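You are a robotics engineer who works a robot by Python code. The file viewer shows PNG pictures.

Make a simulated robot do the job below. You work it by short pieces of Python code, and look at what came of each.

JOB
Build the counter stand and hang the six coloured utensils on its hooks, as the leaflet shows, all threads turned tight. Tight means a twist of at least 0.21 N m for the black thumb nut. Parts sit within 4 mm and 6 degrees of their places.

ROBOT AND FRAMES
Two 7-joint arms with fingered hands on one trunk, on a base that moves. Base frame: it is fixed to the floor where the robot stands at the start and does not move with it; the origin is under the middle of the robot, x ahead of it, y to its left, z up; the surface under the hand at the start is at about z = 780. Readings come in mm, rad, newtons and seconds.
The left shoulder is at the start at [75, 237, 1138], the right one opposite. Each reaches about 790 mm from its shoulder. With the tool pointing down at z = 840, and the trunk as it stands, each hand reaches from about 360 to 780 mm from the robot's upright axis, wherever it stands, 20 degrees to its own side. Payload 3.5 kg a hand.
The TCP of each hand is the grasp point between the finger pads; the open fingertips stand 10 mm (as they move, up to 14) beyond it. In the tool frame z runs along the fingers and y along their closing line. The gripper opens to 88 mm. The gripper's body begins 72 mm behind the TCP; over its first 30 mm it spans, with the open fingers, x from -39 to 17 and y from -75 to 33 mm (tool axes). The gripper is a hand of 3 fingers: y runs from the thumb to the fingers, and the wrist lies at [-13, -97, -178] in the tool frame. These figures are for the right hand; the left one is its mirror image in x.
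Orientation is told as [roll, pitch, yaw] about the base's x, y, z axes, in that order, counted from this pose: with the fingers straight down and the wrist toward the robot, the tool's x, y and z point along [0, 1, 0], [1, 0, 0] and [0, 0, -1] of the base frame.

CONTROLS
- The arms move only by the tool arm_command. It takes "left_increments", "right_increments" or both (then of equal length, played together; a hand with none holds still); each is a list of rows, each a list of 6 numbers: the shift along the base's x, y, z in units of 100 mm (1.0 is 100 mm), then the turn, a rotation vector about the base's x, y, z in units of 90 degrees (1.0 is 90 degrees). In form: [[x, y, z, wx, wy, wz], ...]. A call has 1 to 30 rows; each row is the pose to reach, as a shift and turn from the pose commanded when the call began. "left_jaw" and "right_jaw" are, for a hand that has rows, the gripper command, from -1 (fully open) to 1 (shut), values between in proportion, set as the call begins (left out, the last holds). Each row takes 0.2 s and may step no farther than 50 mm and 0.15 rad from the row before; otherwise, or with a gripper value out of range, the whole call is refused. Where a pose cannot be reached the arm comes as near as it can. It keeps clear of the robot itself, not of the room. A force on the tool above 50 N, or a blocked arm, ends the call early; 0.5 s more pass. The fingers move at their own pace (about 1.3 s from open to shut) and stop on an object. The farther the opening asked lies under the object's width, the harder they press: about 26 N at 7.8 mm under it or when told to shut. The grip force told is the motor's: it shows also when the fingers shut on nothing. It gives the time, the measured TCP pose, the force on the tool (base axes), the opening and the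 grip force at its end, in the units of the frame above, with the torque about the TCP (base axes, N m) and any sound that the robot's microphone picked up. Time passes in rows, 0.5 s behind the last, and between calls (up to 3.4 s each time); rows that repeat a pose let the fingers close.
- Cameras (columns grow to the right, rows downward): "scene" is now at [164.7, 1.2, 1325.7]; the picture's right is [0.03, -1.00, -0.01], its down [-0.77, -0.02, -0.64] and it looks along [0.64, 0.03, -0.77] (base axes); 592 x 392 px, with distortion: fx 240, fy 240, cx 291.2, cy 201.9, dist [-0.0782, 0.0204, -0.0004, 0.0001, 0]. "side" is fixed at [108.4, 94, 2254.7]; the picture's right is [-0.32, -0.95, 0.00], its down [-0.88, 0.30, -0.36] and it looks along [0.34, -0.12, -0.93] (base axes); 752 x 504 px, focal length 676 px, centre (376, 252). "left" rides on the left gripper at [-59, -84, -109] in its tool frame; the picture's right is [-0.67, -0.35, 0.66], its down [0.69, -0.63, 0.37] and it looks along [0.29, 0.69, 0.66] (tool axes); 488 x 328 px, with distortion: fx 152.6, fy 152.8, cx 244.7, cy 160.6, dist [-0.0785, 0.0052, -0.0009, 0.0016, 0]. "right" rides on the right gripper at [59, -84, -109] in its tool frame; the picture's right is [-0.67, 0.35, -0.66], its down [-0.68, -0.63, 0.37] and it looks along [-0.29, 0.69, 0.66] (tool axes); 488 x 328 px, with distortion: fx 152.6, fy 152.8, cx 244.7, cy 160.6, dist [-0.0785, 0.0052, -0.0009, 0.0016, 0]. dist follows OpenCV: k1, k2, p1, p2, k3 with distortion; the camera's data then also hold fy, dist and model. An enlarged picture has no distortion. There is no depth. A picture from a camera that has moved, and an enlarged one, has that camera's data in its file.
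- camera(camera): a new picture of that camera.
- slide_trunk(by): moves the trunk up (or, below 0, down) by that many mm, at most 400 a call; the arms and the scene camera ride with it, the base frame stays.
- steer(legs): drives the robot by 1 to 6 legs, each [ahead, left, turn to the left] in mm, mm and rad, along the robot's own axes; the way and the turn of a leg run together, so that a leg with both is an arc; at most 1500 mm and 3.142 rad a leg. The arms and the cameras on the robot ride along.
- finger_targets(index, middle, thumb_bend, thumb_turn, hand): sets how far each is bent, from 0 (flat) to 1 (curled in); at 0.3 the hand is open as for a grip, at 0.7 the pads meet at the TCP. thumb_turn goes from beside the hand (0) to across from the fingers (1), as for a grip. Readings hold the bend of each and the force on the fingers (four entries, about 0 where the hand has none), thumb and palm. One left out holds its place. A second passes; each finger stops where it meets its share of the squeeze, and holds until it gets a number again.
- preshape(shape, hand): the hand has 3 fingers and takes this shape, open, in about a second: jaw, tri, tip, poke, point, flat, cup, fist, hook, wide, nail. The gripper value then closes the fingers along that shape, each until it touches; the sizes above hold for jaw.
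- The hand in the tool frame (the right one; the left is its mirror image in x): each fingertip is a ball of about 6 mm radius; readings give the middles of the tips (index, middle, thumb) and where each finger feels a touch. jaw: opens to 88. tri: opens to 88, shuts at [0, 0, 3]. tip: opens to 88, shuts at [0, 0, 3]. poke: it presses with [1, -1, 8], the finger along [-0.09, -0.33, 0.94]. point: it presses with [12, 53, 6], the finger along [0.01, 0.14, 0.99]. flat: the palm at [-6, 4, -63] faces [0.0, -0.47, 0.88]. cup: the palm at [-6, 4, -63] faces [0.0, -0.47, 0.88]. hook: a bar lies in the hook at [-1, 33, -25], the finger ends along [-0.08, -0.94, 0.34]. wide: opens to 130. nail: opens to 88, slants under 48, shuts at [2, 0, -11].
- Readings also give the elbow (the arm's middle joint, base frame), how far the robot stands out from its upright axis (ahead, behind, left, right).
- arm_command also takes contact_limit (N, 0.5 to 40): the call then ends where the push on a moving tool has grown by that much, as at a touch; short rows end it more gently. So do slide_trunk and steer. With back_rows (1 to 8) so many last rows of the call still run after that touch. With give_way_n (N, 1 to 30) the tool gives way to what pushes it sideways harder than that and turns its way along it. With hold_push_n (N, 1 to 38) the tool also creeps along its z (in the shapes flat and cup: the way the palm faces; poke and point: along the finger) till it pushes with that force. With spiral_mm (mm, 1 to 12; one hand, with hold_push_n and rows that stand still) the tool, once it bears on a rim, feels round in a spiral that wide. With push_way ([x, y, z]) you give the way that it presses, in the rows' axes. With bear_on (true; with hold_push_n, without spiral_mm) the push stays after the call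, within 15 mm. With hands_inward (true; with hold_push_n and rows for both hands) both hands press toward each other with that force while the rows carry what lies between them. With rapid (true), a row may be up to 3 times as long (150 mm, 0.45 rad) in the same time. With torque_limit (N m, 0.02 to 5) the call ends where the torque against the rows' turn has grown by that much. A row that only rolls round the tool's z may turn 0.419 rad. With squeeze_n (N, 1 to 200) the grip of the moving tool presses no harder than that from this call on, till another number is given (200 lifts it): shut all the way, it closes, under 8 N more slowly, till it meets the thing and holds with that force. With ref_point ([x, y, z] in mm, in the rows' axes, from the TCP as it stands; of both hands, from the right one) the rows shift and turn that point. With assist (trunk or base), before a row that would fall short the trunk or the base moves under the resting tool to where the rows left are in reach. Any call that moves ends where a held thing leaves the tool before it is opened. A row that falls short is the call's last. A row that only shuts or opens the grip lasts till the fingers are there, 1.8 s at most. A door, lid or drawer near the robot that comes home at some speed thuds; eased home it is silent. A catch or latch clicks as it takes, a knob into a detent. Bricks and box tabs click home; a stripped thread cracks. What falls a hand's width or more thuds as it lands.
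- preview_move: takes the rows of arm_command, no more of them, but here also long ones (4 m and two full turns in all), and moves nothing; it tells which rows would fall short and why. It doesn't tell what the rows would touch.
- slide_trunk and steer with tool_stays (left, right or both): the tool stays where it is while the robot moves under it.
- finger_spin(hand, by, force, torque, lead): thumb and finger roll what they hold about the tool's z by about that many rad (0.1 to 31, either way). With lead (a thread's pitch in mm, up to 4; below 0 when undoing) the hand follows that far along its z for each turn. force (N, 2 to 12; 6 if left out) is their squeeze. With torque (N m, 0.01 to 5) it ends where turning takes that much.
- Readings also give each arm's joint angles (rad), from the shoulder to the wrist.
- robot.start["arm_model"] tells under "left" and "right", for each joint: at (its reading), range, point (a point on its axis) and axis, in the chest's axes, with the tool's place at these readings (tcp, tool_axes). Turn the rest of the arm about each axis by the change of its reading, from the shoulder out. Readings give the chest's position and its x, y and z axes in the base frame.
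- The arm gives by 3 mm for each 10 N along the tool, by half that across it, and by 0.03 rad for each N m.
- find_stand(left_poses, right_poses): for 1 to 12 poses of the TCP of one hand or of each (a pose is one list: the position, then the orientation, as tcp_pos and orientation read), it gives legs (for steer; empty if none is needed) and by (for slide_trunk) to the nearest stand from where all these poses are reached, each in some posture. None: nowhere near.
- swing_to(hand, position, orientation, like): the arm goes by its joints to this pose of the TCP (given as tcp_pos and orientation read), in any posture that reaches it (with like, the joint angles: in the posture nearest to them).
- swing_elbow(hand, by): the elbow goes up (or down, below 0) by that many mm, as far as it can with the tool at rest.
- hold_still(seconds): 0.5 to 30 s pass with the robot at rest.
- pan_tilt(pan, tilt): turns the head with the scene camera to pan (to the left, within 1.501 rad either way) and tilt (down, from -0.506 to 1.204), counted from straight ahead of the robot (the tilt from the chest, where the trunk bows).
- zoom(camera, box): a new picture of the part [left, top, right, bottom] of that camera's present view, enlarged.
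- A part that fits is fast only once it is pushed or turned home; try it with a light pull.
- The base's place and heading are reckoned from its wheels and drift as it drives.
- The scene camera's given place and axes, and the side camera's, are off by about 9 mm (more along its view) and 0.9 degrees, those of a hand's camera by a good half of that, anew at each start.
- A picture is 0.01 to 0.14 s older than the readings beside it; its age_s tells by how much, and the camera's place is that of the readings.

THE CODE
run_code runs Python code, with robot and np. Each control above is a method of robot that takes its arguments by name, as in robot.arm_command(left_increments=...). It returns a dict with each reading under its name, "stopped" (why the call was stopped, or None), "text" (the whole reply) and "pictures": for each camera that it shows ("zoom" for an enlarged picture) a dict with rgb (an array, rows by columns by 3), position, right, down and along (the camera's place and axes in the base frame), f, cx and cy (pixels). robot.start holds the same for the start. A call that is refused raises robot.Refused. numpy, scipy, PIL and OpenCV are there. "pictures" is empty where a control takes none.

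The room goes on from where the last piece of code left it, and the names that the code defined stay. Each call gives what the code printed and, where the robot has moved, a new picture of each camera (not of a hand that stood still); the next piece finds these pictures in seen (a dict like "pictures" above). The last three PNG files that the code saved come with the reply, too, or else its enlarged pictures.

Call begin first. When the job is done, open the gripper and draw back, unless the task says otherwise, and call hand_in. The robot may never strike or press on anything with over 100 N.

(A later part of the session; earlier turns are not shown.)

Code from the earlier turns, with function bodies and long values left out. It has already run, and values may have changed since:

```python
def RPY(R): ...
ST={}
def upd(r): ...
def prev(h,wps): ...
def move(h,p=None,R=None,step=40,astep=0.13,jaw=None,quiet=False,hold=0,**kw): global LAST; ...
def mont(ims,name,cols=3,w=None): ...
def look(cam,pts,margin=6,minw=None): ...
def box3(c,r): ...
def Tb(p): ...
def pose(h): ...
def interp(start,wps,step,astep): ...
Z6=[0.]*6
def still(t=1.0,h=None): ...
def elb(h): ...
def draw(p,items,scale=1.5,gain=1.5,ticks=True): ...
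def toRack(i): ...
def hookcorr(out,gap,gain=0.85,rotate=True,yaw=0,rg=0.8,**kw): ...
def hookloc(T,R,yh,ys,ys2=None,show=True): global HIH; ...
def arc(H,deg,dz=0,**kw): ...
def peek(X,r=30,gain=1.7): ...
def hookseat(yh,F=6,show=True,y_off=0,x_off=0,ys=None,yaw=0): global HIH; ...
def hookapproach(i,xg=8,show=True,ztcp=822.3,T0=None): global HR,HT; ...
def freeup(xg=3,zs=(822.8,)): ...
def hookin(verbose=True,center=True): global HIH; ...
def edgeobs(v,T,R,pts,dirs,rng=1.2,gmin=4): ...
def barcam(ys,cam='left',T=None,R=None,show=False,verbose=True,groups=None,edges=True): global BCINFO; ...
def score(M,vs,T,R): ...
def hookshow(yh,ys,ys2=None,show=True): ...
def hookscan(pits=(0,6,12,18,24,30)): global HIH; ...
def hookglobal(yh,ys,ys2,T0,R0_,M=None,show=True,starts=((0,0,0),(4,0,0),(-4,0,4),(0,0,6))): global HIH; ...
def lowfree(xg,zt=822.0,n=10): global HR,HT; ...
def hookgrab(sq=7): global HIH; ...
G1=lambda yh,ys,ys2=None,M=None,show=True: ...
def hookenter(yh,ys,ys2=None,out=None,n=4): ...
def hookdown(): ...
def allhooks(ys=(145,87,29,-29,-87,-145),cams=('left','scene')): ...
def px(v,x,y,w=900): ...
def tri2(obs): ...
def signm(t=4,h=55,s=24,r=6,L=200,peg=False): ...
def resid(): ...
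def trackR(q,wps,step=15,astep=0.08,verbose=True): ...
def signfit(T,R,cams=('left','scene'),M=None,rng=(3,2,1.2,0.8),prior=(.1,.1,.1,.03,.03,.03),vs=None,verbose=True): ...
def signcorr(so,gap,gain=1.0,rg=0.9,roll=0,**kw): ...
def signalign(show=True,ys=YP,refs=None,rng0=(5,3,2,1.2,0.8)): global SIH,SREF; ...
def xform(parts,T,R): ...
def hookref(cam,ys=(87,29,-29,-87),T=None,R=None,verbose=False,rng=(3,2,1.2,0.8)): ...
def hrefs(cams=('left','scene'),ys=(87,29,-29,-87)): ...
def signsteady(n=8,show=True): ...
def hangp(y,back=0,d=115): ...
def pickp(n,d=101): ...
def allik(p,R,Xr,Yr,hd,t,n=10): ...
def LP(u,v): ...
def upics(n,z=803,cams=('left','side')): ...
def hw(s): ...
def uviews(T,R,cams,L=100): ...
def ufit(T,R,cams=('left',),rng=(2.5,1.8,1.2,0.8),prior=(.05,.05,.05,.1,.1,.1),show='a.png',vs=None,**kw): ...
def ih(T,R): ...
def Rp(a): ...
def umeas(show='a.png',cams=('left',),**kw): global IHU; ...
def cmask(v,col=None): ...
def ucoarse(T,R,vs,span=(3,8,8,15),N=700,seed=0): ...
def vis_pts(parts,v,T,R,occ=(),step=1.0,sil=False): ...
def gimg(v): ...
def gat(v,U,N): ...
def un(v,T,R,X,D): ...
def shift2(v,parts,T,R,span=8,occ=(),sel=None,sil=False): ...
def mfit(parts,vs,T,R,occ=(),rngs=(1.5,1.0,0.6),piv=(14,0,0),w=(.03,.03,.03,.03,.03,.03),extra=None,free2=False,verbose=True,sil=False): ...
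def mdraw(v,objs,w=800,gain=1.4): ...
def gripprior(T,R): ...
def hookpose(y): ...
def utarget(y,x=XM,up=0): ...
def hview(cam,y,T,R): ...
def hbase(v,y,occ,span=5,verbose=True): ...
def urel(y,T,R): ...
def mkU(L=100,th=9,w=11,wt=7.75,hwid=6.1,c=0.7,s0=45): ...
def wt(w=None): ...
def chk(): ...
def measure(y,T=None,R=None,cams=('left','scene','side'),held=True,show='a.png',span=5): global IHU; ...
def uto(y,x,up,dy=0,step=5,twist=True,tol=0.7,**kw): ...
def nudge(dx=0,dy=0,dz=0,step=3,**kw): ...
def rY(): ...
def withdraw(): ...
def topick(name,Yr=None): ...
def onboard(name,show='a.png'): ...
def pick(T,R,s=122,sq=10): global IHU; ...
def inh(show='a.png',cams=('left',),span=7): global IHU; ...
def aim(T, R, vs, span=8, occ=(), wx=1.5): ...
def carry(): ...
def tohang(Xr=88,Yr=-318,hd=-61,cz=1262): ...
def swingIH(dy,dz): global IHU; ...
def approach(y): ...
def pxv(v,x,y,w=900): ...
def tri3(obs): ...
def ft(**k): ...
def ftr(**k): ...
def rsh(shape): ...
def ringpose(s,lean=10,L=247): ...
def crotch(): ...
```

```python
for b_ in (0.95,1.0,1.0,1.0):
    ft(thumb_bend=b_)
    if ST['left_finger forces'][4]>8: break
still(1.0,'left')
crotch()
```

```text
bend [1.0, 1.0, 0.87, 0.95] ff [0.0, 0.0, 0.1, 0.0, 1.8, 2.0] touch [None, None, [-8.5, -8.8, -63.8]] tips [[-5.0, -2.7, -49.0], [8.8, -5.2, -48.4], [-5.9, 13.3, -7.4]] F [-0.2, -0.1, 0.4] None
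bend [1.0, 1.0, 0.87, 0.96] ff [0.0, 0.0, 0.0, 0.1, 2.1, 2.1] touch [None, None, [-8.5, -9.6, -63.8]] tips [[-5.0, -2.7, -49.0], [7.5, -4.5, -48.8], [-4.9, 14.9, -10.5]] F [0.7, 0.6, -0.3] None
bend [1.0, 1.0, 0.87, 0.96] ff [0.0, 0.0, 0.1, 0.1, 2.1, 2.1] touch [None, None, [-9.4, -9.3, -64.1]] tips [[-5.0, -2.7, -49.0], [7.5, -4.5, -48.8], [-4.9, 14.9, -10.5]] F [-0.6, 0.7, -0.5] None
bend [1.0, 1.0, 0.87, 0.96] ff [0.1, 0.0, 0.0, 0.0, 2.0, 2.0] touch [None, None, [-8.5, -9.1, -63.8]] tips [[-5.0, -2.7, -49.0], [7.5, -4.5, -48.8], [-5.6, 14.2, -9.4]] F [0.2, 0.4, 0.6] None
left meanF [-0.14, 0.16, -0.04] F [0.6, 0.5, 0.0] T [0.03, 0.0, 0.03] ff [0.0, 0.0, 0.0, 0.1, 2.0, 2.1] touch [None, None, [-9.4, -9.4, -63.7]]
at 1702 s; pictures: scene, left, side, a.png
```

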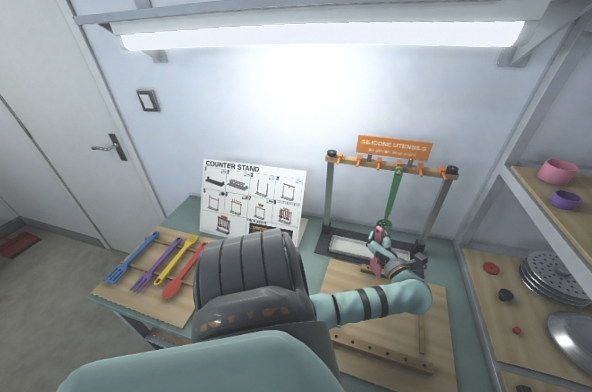

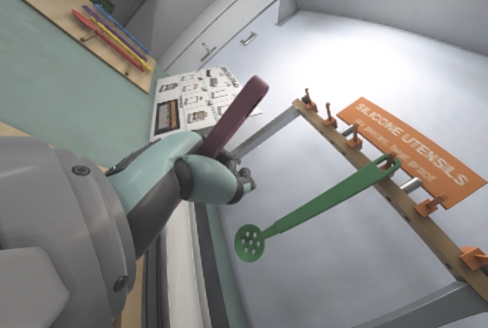

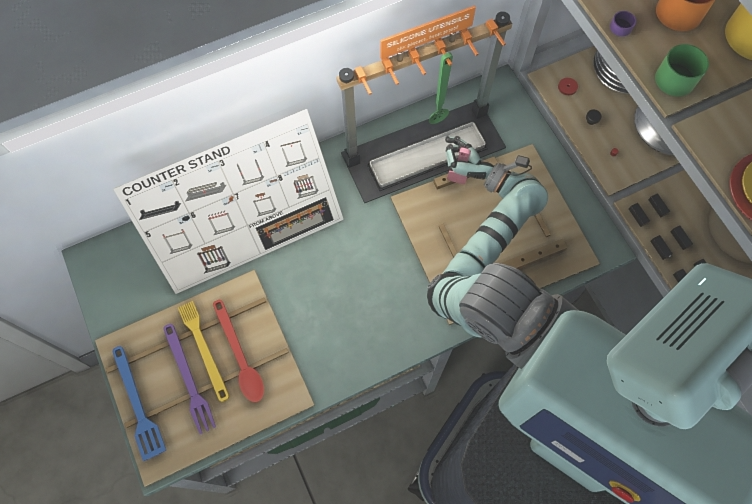

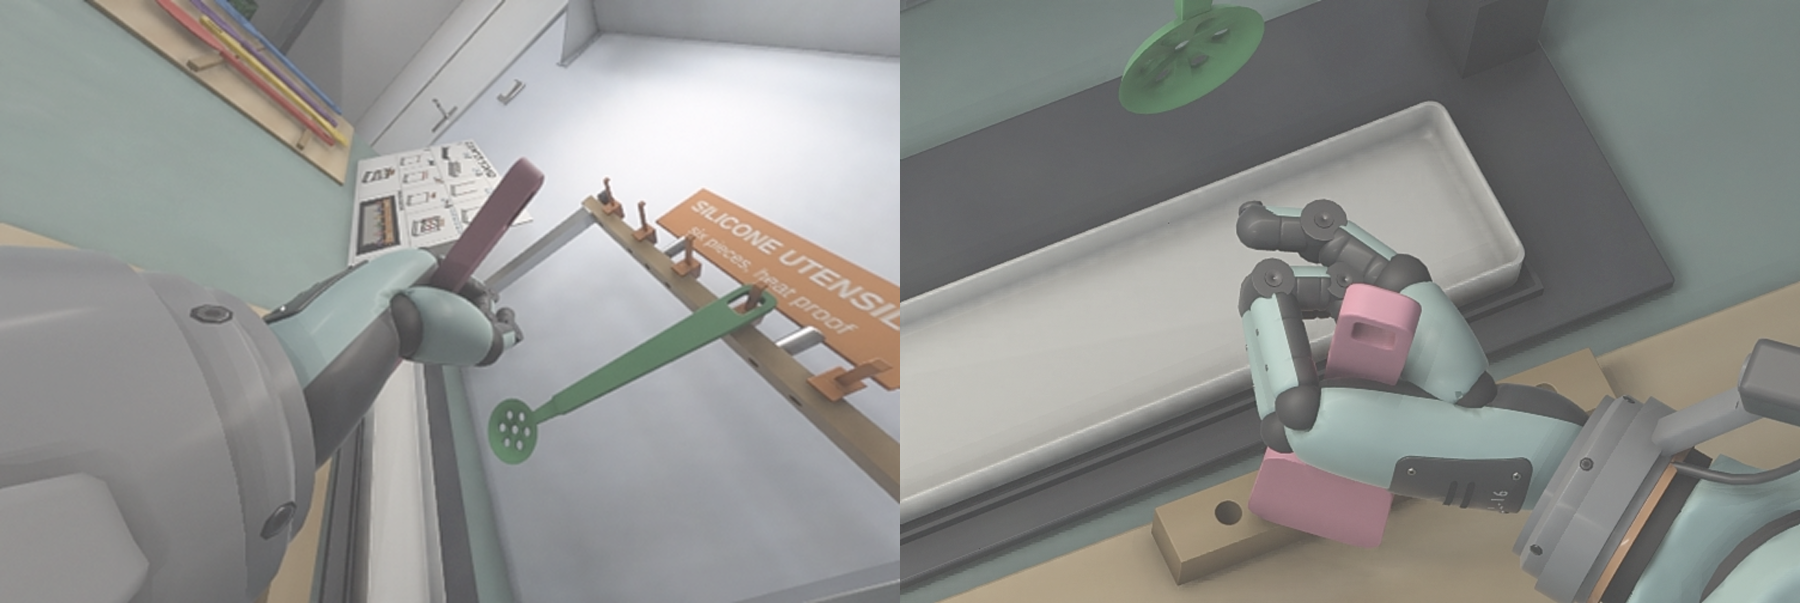

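```python
upd(robot.arm_command(left_increments=[Z6]*2,squeeze_n=22)); print(ST['left_bend'],ST['left_finger forces'])
for k in range(3): ft(thumb_bend=1.0)
def topmeas():
    p,Q=pose('left'); return look('left',[p+Q@[x,y,z] for x in(-90,-20) for y in(-15,25) for z in(-75,-40)],3)
v0=topmeas()
if ST['left_finger forces'][4]>1.5:
    p,Q=pose('left'); move('left',p+[0,0,6],Q,step=2); still(2.0,'left')
v1=topmeas()
mont([draw(v0,[],scale=1.6,gain=1.5),draw(v1,[],scale=1.6,gain=1.5)],'b.png',2)
crotch()
```

```text
[1.0, 1.0, 0.87, 0.96] [0.0, 0.0, 0.1, 0.0, 2.0, 2.1]
bend [1.0, 1.0, 0.88, 0.93] ff [0.1, 0.0, 0.1, 0.0, 2.2, 2.3] touch [None, None, [-9.7, -8.7, -64.1]] tips [[-4.8, -2.3, -49.5], [7.5, -4.5, -48.8], [-7.2, 15.7, -12.0]] F [0.1, 0.7, 0.0] None
bend [1.0, 1.0, 0.89, 0.93] ff [0.0, 0.0, 0.0, 0.1, 2.4, 2.5] touch [None, None, [-9.9, -8.7, -64.0]] tips [[-4.8, -2.3, -49.5], [7.5, -4.5, -48.8], [-8.9, 16.4, -13.1]] F [0.4, 0.1, 0.4] None
bend [1.0, 1.0, 0.89, 0.93] ff [0.0, 0.0, 0.0, 0.0, 2.5, 2.5] touch [None, None, [-10.1, -9.2, -64.1]] tips [[-4.8, -2.3, -49.5], [7.5, -4.5, -48.8], [-8.9, 16.4, -13.1]] F [-0.2, -0.5, 0.8] None
left: p=[ 775.98 -310.41  994.4 ] rpy=[-98.72   4.64  90.94] F=[-0.5  0.6  0.3] T=[0.01, -0.01, -0.01] gap=26.8 grip=1.6 el=[ 443. -173.  980.] q=[0.13, 0.34, -0.03, 1.53, 1.13, 2.07, -0.59]
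left meanF [-0.2, -0.09, -0.41] F [0.2, 0.0, -0.1] T [0.01, 0.0, -0.01] ff [0.2, 0.1, 0.0, 0.1, 0.1, 0.1] touch None
at 1708 s; pictures: scene, left, side, b.png, a.png
```

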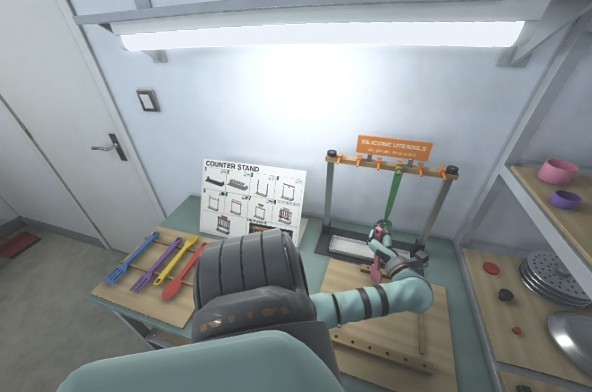

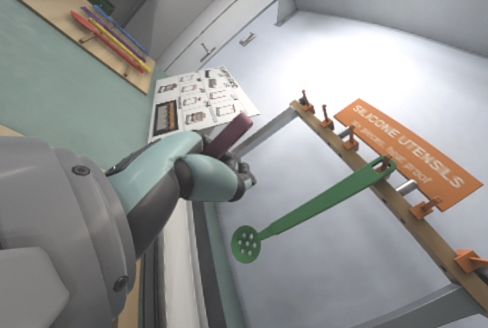

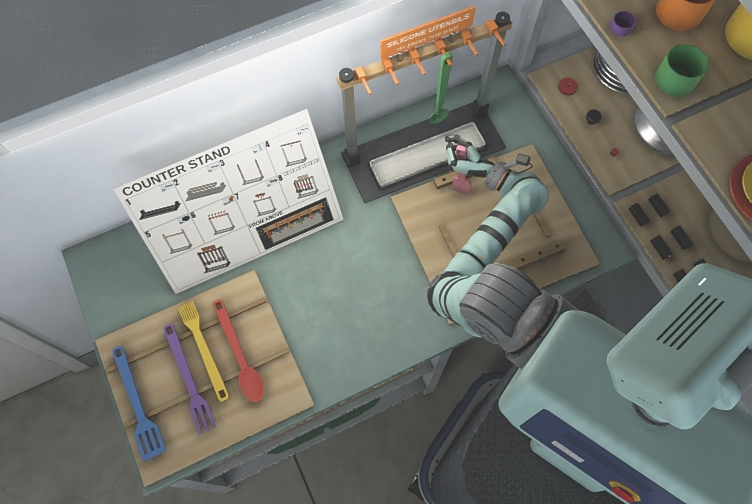

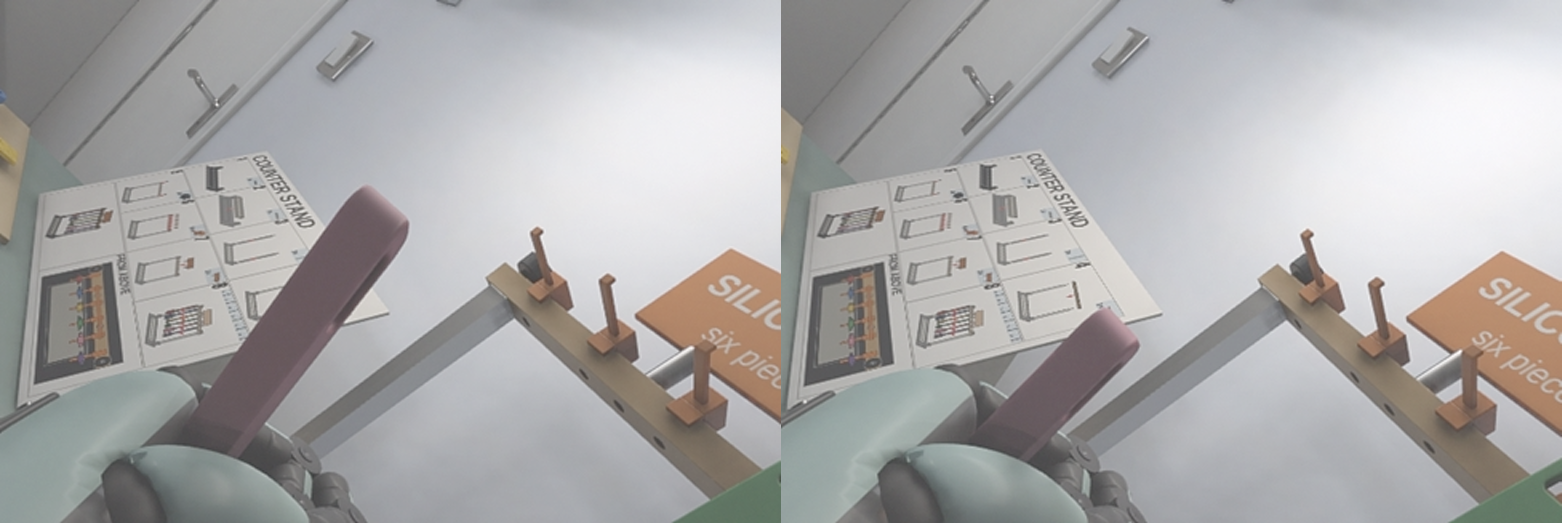

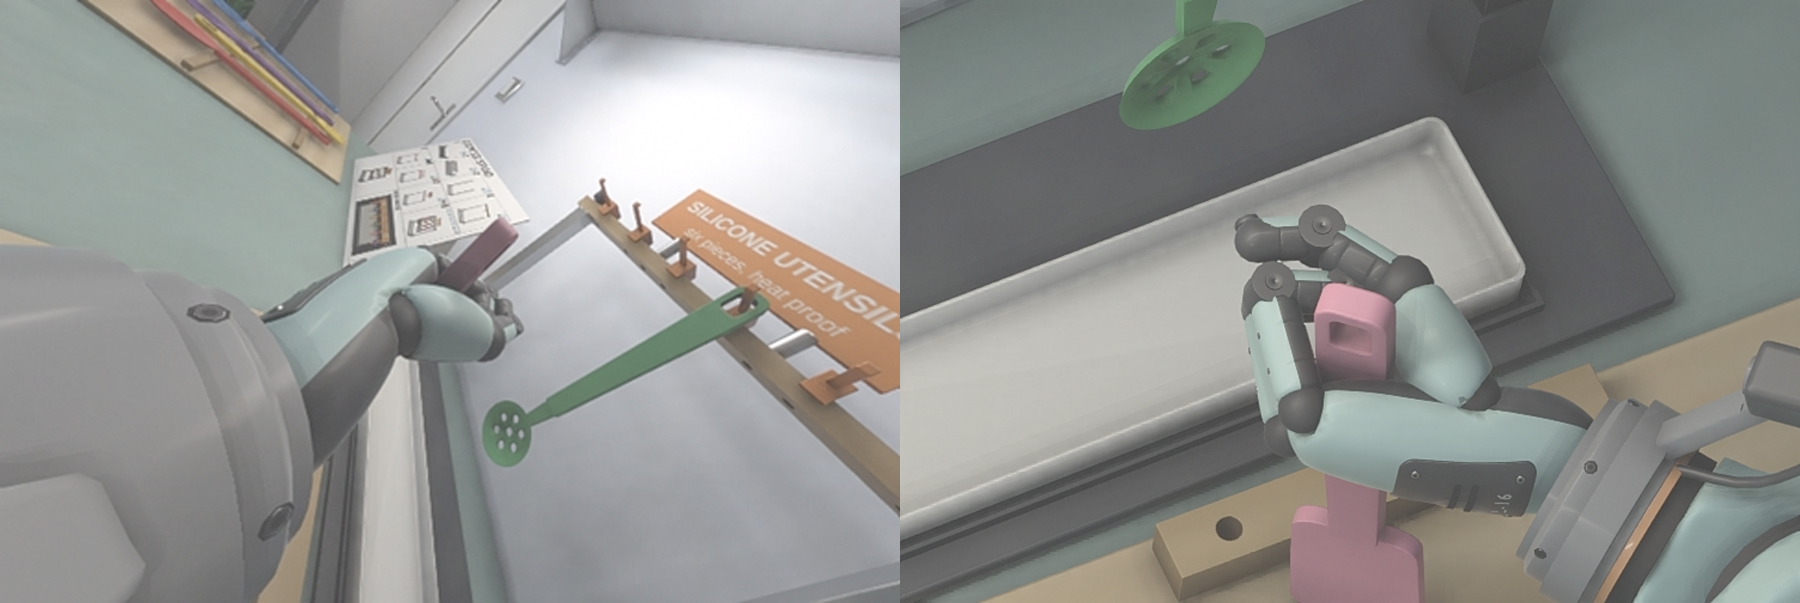

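```python
still(1.0,'left')
p,Q=pose('left')
cs=[p+[a,b,z] for a in(-90,10) for b in(-50,50) for z in(-215,60)]
va=look('scene',cs,2); vb=look('side',cs,2); vc=topmeas()
mont([draw(v,[],scale=900/v['rgb'].shape[1],gain=1.5) for v in(va,vb,vc)],'a.png',2)
```

```text
left meanF [0.15, 0.07, -0.03] F [-0.2, -0.3, 1.0] T [0.0, 0.02, 0.0] ff [0.1, 0.0, 0.0, 0.0, 0.1, 0.2] touch None
at 1709 s; pictures: scene, side, a.png
```

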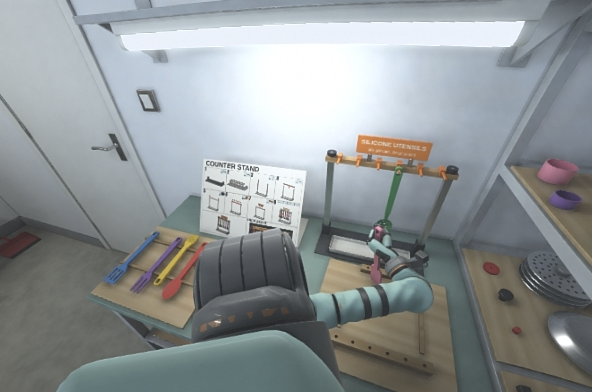

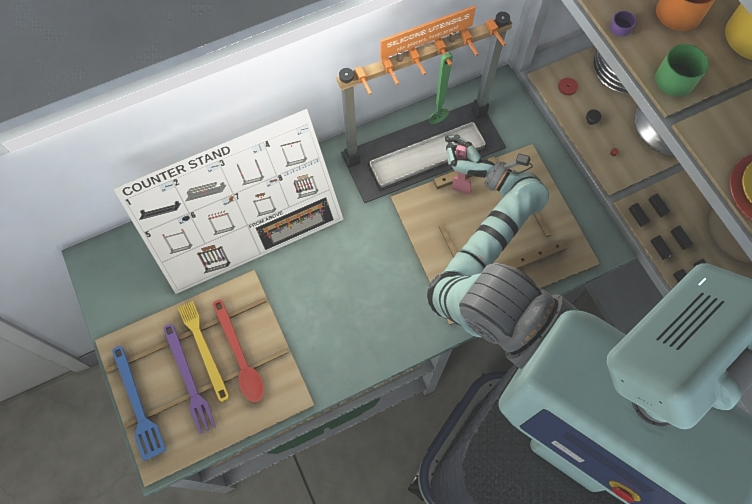

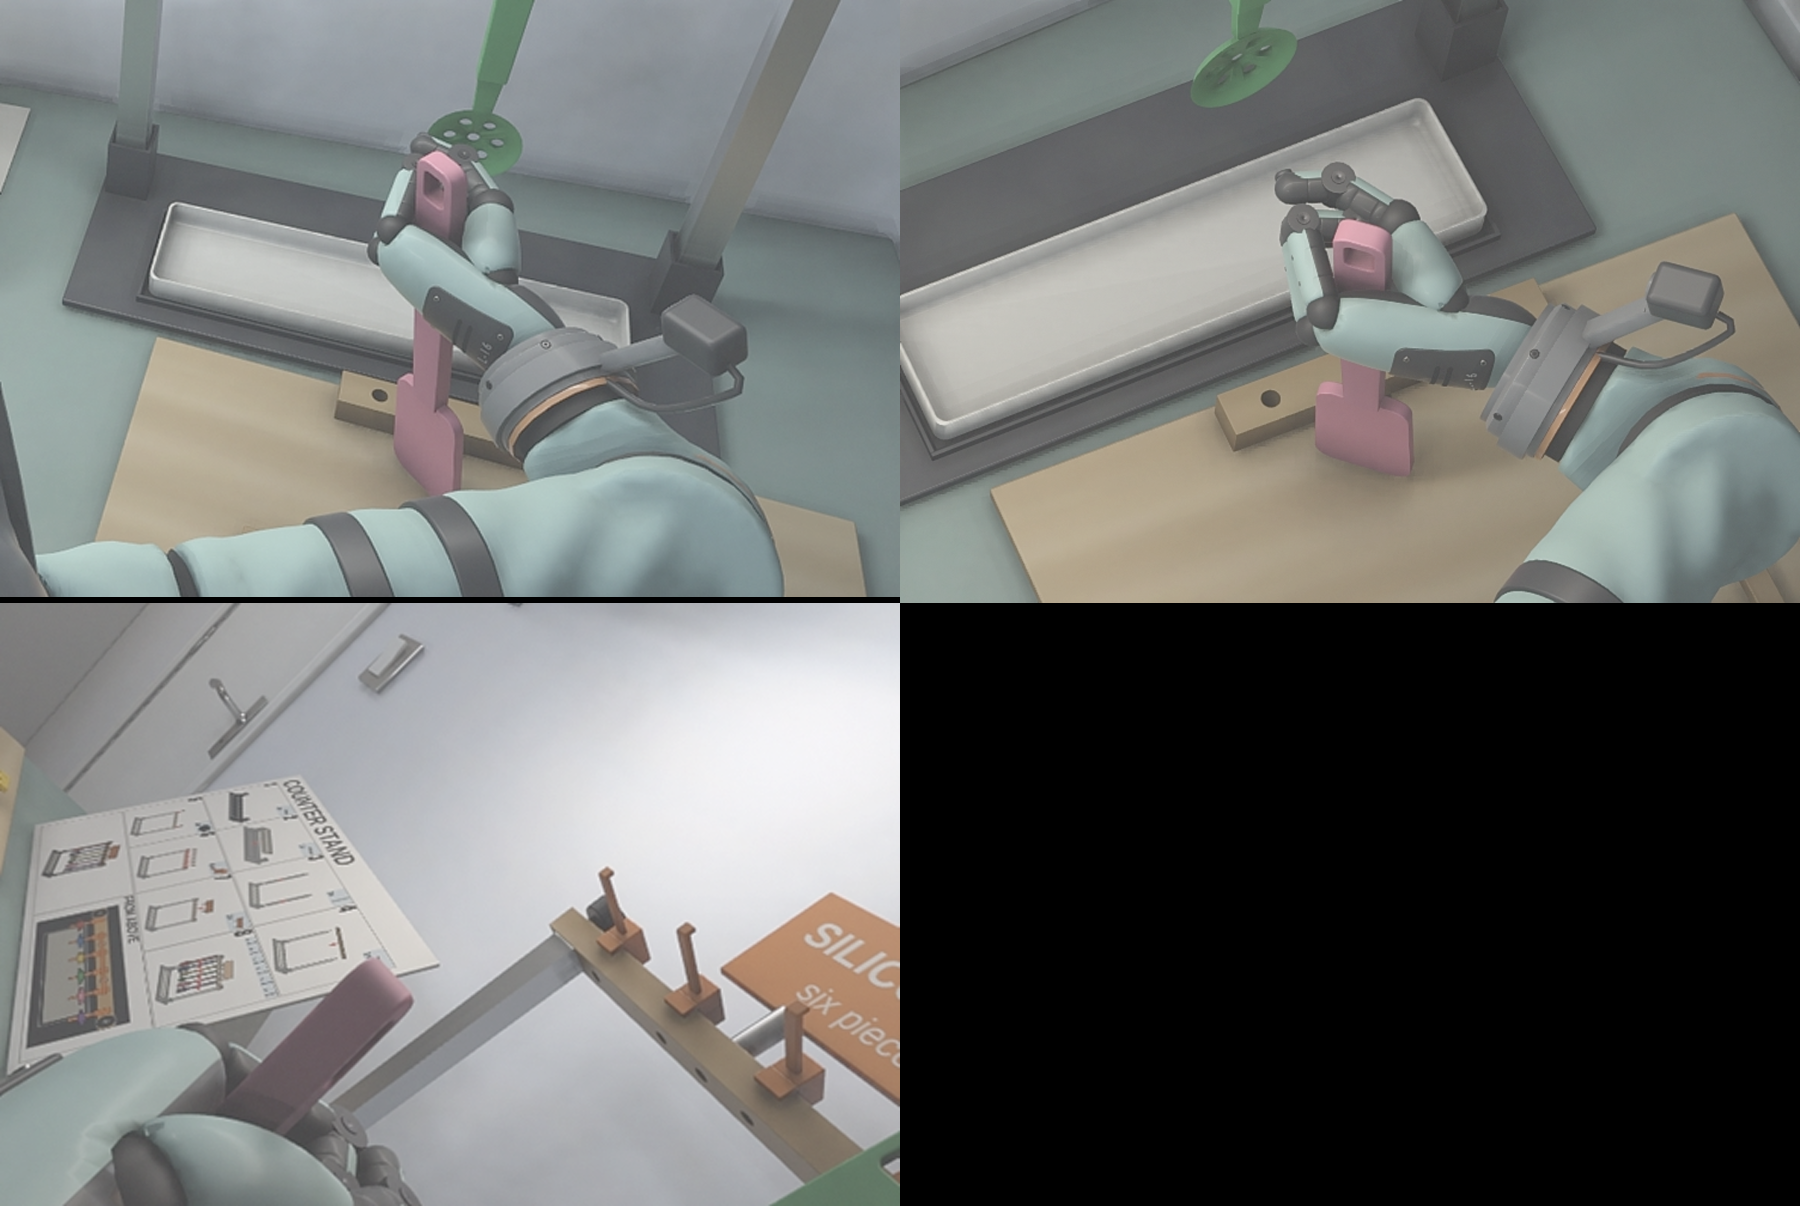

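```python
top,e_=tri3([(va,(440,160)),(vb,(463,229)),(vc,(394,975-603))]); print(top,e_,Q.T@(top-p))
c1,e_=tri3([(va,(400,458)),(vb,(420,449))]); print('left corner',c1,e_)
c2,e_=tri3([(va,(449,494)),(vb,(507,474))]); print('right corner',c2,e_)
s1,e_=tri3([(va,(404,378)),(vb,(424,385))]); print('left shoulder',s1,e_)
s2,e_=tri3([(va,(456,414)),(vb,(505,400))]); print('right shoulder',s2,e_)
ft_=(c1+c2)/2; u=(ft_-top)/np.linalg.norm(ft_-top); print('len',np.linalg.norm(ft_-top),'axis',u,'in tool',Q.T@u,'edge',(c1-c2)/np.linalg.norm(c1-c2))
```

```text
[ 715.09 -300.96 1034.02] [0.5, 0.7, 0.3] [-49.16   7.19 -53.88]
left corner [ 738.59 -320.89  785.98] [0.9, 0.9]
right corner [ 701.3  -345.06  817.81] [2.0, 2.0]
left shoulder [ 734.57 -312.18  859.9 ] [0.5, 0.5]
right shoulder [ 710.23 -338.79  873.59] [0.2, 0.2]
len 234.3738310764342 axis [ 0.02 -0.14 -0.99] in tool [ 0.99 -0.06 -0.13] edge [ 0.68  0.44 -0.58]
at 1709 s; pictures: none, as the robot has not moved
```

```python
FOOT=np.array([722,-335,787.]); nB=np.array([0.86,-0.51,0]); nB/=np.linalg.norm(nB)
def slide_to(s,lean):
    tp,tQ=ringpose(s,lean); print(tp,np.degrees(RPY(tQ))); txt=prev('left',[(tp,tQ)]).split('\n')[0]; print(txt)
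    if not txt.startswith('every'): return
    for pi,Ri in interp(pose('left'),[(tp,tQ)],15,0.06):
        r=move('left',pi,Ri,step=4,astep=0.03,quiet=True,contact_limit=2.5); print(pose('left')[0],ST['left_finger forces'],ST['left_wrist_force'],Tb(elb('left')).round())
        if r['stopped'] or max(ST['left_finger forces'])>1.5: break
slide_to(65,7)
slide_to(118,7)
def crotch():
    p,Q=pose('left')
    vd=look('side',box3(p+Q@[-20,0,-40],55),2); vc=look('left',[p+Q@[x,y,z] for x in(-130,130) for y in(-20,50) for z in(-70,0)],3)
    va=look('scene',[p+Q@[x,y,z] for x in(-135,140) for y in(-40,50) for z in(-80,0)],2)
    mont([draw(v,[],scale=800/v['rgb'].shape[1],gain=1.5) for v in(vc,vd,va)],'a.png',2)
crotch()
```

```text
[ 759.34 -330.23  974.01] [-96.18   3.29  87.26]
every row is in reach
[ 770.41 -318.36  988.8 ] [0.1, 0.1, 0.1, 0.0, 0.1, 0.1] [0.7, 0.8, 0.1] [ 417. -224.  979.]
[ 762.87 -322.69  979.3 ] [0.0, 0.0, 0.0, 0.0, 0.0, 0.1] [0.4, -0.4, 0.5] [ 413. -224.  974.]
[ 760.31 -329.77  973.5 ] [0.1, 0.1, 0.1, 0.0, 0.0, 0.0] [0.6, -0.4, -0.9] [ 409. -224.  975.]
[ 764.9  -333.53  921.41] [-96.18   3.29  87.26]
every row is in reach
[ 760.79 -332.18  961.6 ] [0.1, 0.0, 0.0, 0.0, 0.1, 0.0] [-0.1, -0.2, -0.4] [ 411. -226.  976.]
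[ 764.2  -330.91  947.5 ] [0.0, 0.1, 0.0, 0.0, 0.1, 0.1] [0.3, -0.9, 0.3] [ 412. -230.  975.]
[ 763.69 -332.3   933.5 ] [0.2, 0.1, 0.1, 0.0, 0.0, 0.1] [0.6, -0.7, -0.5] [ 416. -230.  976.]
[ 763.67 -333.5   922.1 ] [0.1, 0.0, 0.0, 0.0, 0.0, 0.1] [0.0, -0.4, 0.1] [ 415. -236.  981.]
at 1717 s; pictures: scene, left, side, a.png
```

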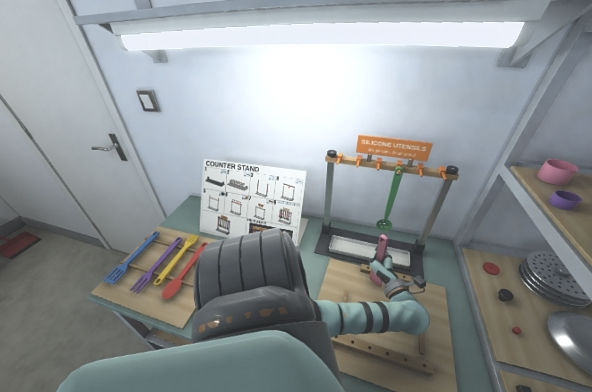

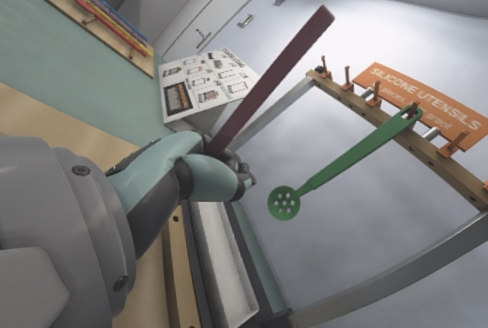

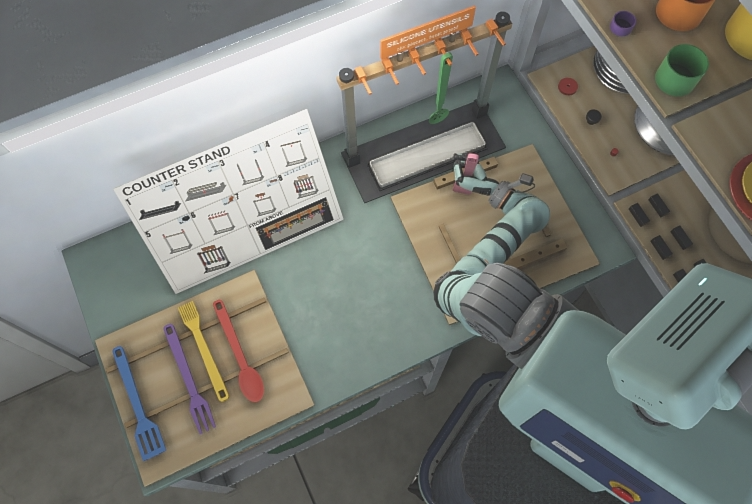

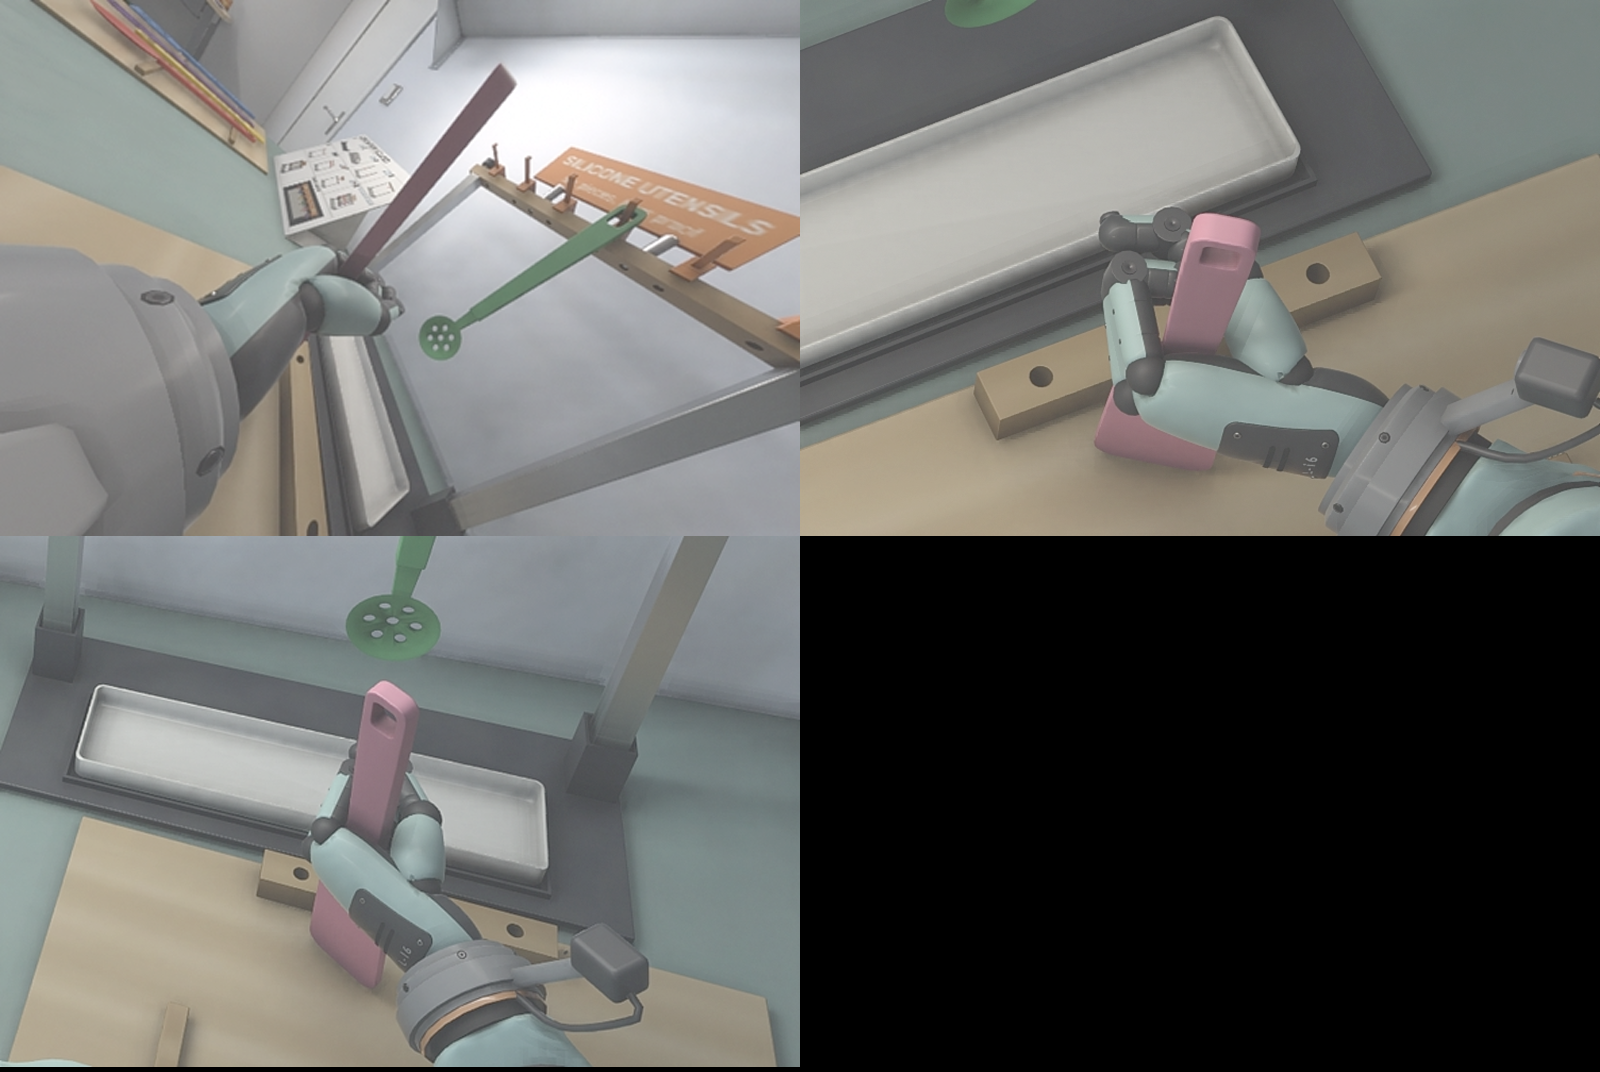

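```python
upd(robot.arm_command(left_increments=[Z6]*2,squeeze_n=14))
for t_ in (0.75,0.6,0.45,0.3):
    ft(thumb_bend=1.0,thumb_turn=t_)
    if ST['left_finger forces'][4]>2.5: break
crotch()
```

```text
bend [1.0, 1.0, 0.99, 0.81] ff [0.0, 0.1, 0.1, 0.0, 0.0, 0.0] touch [None, None, [-10.2, -8.0, -64.3]] tips [[-3.8, -3.4, -49.1], [7.7, -4.5, -49.6], [-18.4, 25.1, -20.5]] F [0.4, 0.8, 0.1] None
bend [1.0, 1.0, 1.0, 0.8] ff [0.1, 0.0, 0.1, 0.1, 0.0, 0.0] touch [None, None, [-10.2, -8.0, -64.3]] tips [[-3.8, -3.4, -49.1], [7.7, -4.5, -49.6], [-20.3, 25.9, -24.8]] F [0.0, 0.5, 0.8] None
bend [1.0, 1.0, 1.0, 0.8] ff [0.1, 0.0, 0.1, 0.0, 0.0, 0.0] touch [None, None, [-10.2, -8.0, -64.3]] tips [[-3.8, -3.4, -49.1], [7.7, -4.5, -49.6], [-20.2, 27.3, -27.7]] F [-0.1, 0.5, 0.1] None
bend [1.0, 1.0, 1.0, 0.8] ff [0.0, 0.1, 0.0, 0.0, 0.0, 0.0] touch [None, None, [-10.2, -8.0, -64.3]] tips [[-3.8, -3.4, -49.1], [7.7, -4.5, -49.6], [-20.2, 27.3, -27.7]] F [-0.2, -0.5, 0.3] None
at 1722 s; pictures: scene, side, a.png
```

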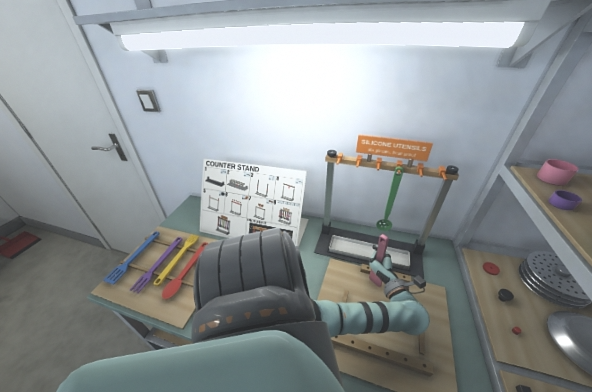

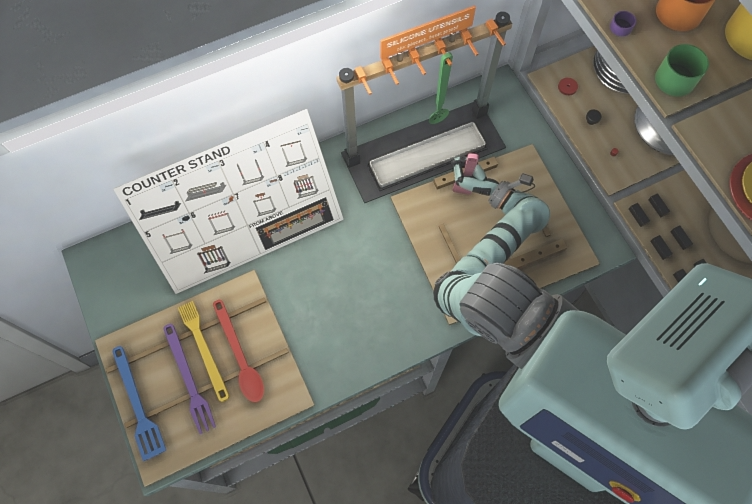

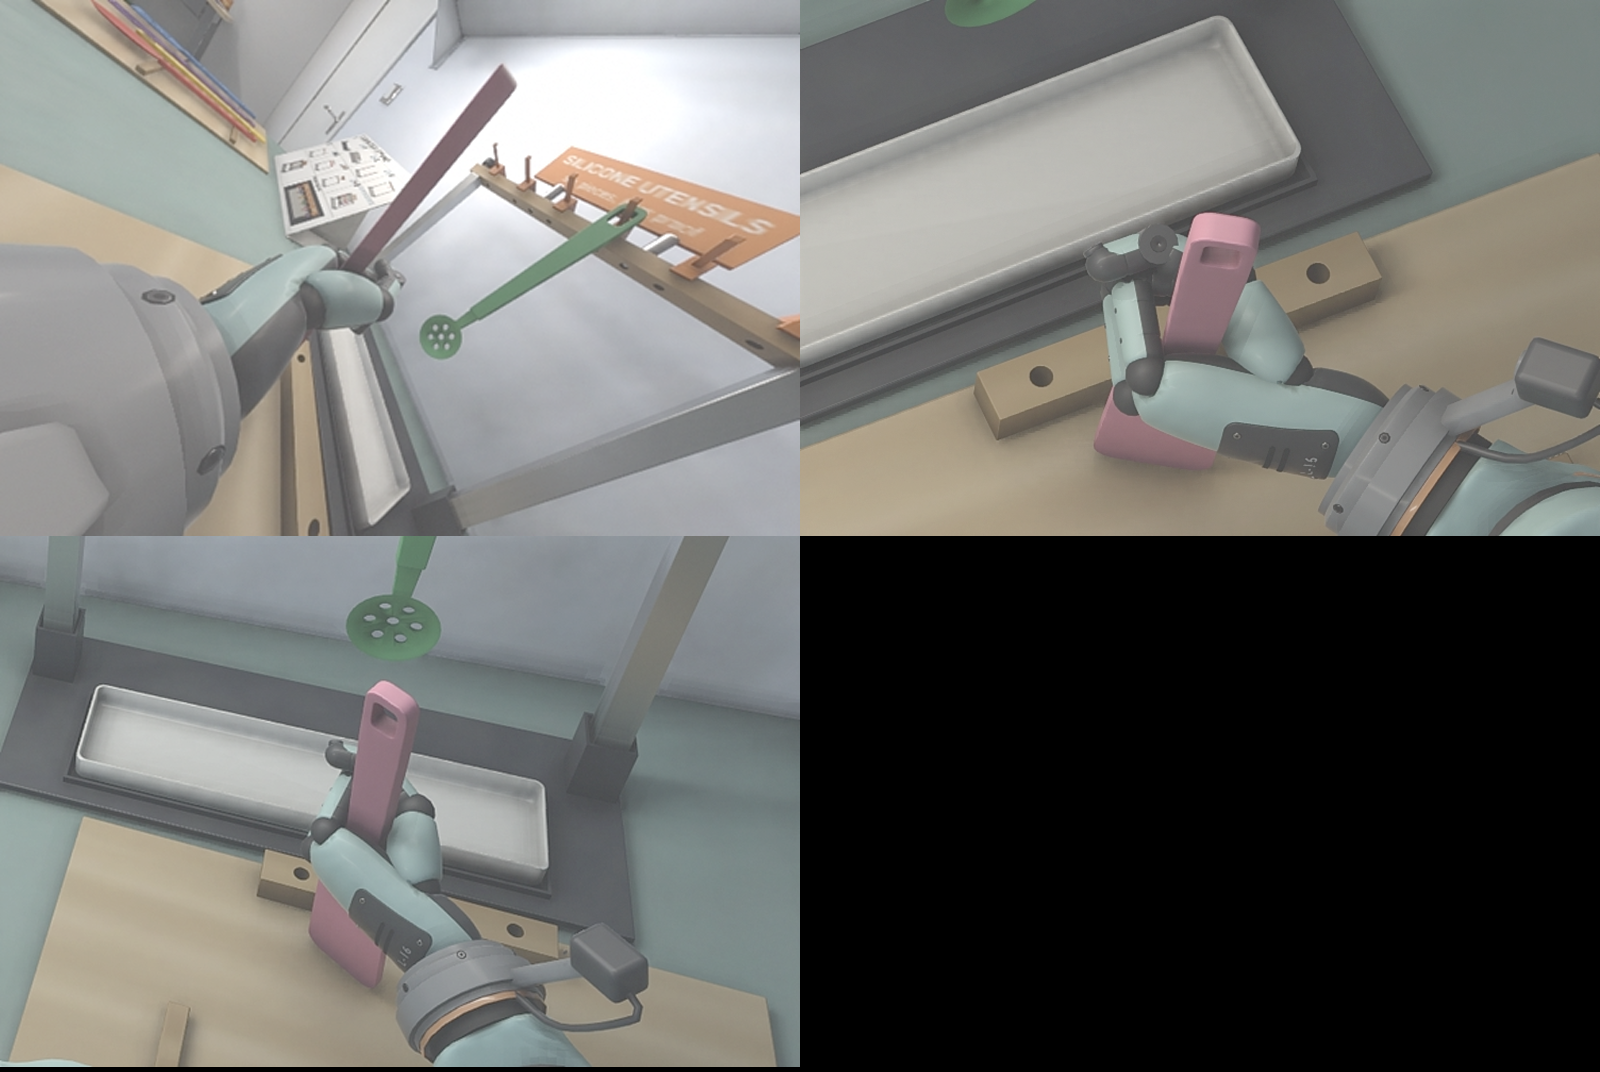

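```python
for b_,t_ in ((0.85,0.6),(0.8,0.45),(0.78,0.3),(0.78,0.3)):
    ft(thumb_bend=b_,thumb_turn=t_)
    if ST['left_finger forces'][4]>2.0: break
crotch()
```

```text
bend [1.0, 1.0, 0.87, 0.76] ff [0.2, 0.0, 0.1, 0.0, 0.1, 0.0] touch [None, None, [-10.2, -8.0, -64.3]] tips [[-4.3, -3.7, -49.3], [8.3, -5.1, -48.5], [-24.4, 16.7, -15.5]] F [-0.1, -0.3, -0.6] None
bend [1.0, 1.0, 0.85, 0.73] ff [0.0, 0.0, 0.0, 0.0, 0.1, 0.0] touch [None, None, [-10.2, -8.0, -64.3]] tips [[-4.3, -3.7, -49.3], [8.3, -5.1, -48.5], [-28.5, 11.5, -12.2]] F [0.1, 1.0, -0.4] None
bend [1.0, 1.0, 0.81, 0.68] ff [0.2, 0.1, 0.0, 0.0, 0.1, 0.0] touch [None, None, [-10.2, -8.0, -64.3]] tips [[-4.3, -3.7, -49.3], [8.3, -5.1, -48.5], [-33.2, 9.4, -12.3]] F [-0.2, -0.3, 0.0] None
bend [1.0, 1.0, 0.81, 0.64] ff [0.0, 0.1, 0.0, 0.0, 0.0, 0.0] touch [None, None, [-10.2, -8.0, -64.3]] tips [[-4.3, -3.7, -49.3], [8.3, -5.1, -48.5], [-36.1, 9.3, -13.5]] F [-0.8, 0.6, 0.0] None
at 1726 s; pictures: scene, left, side, a.png
```

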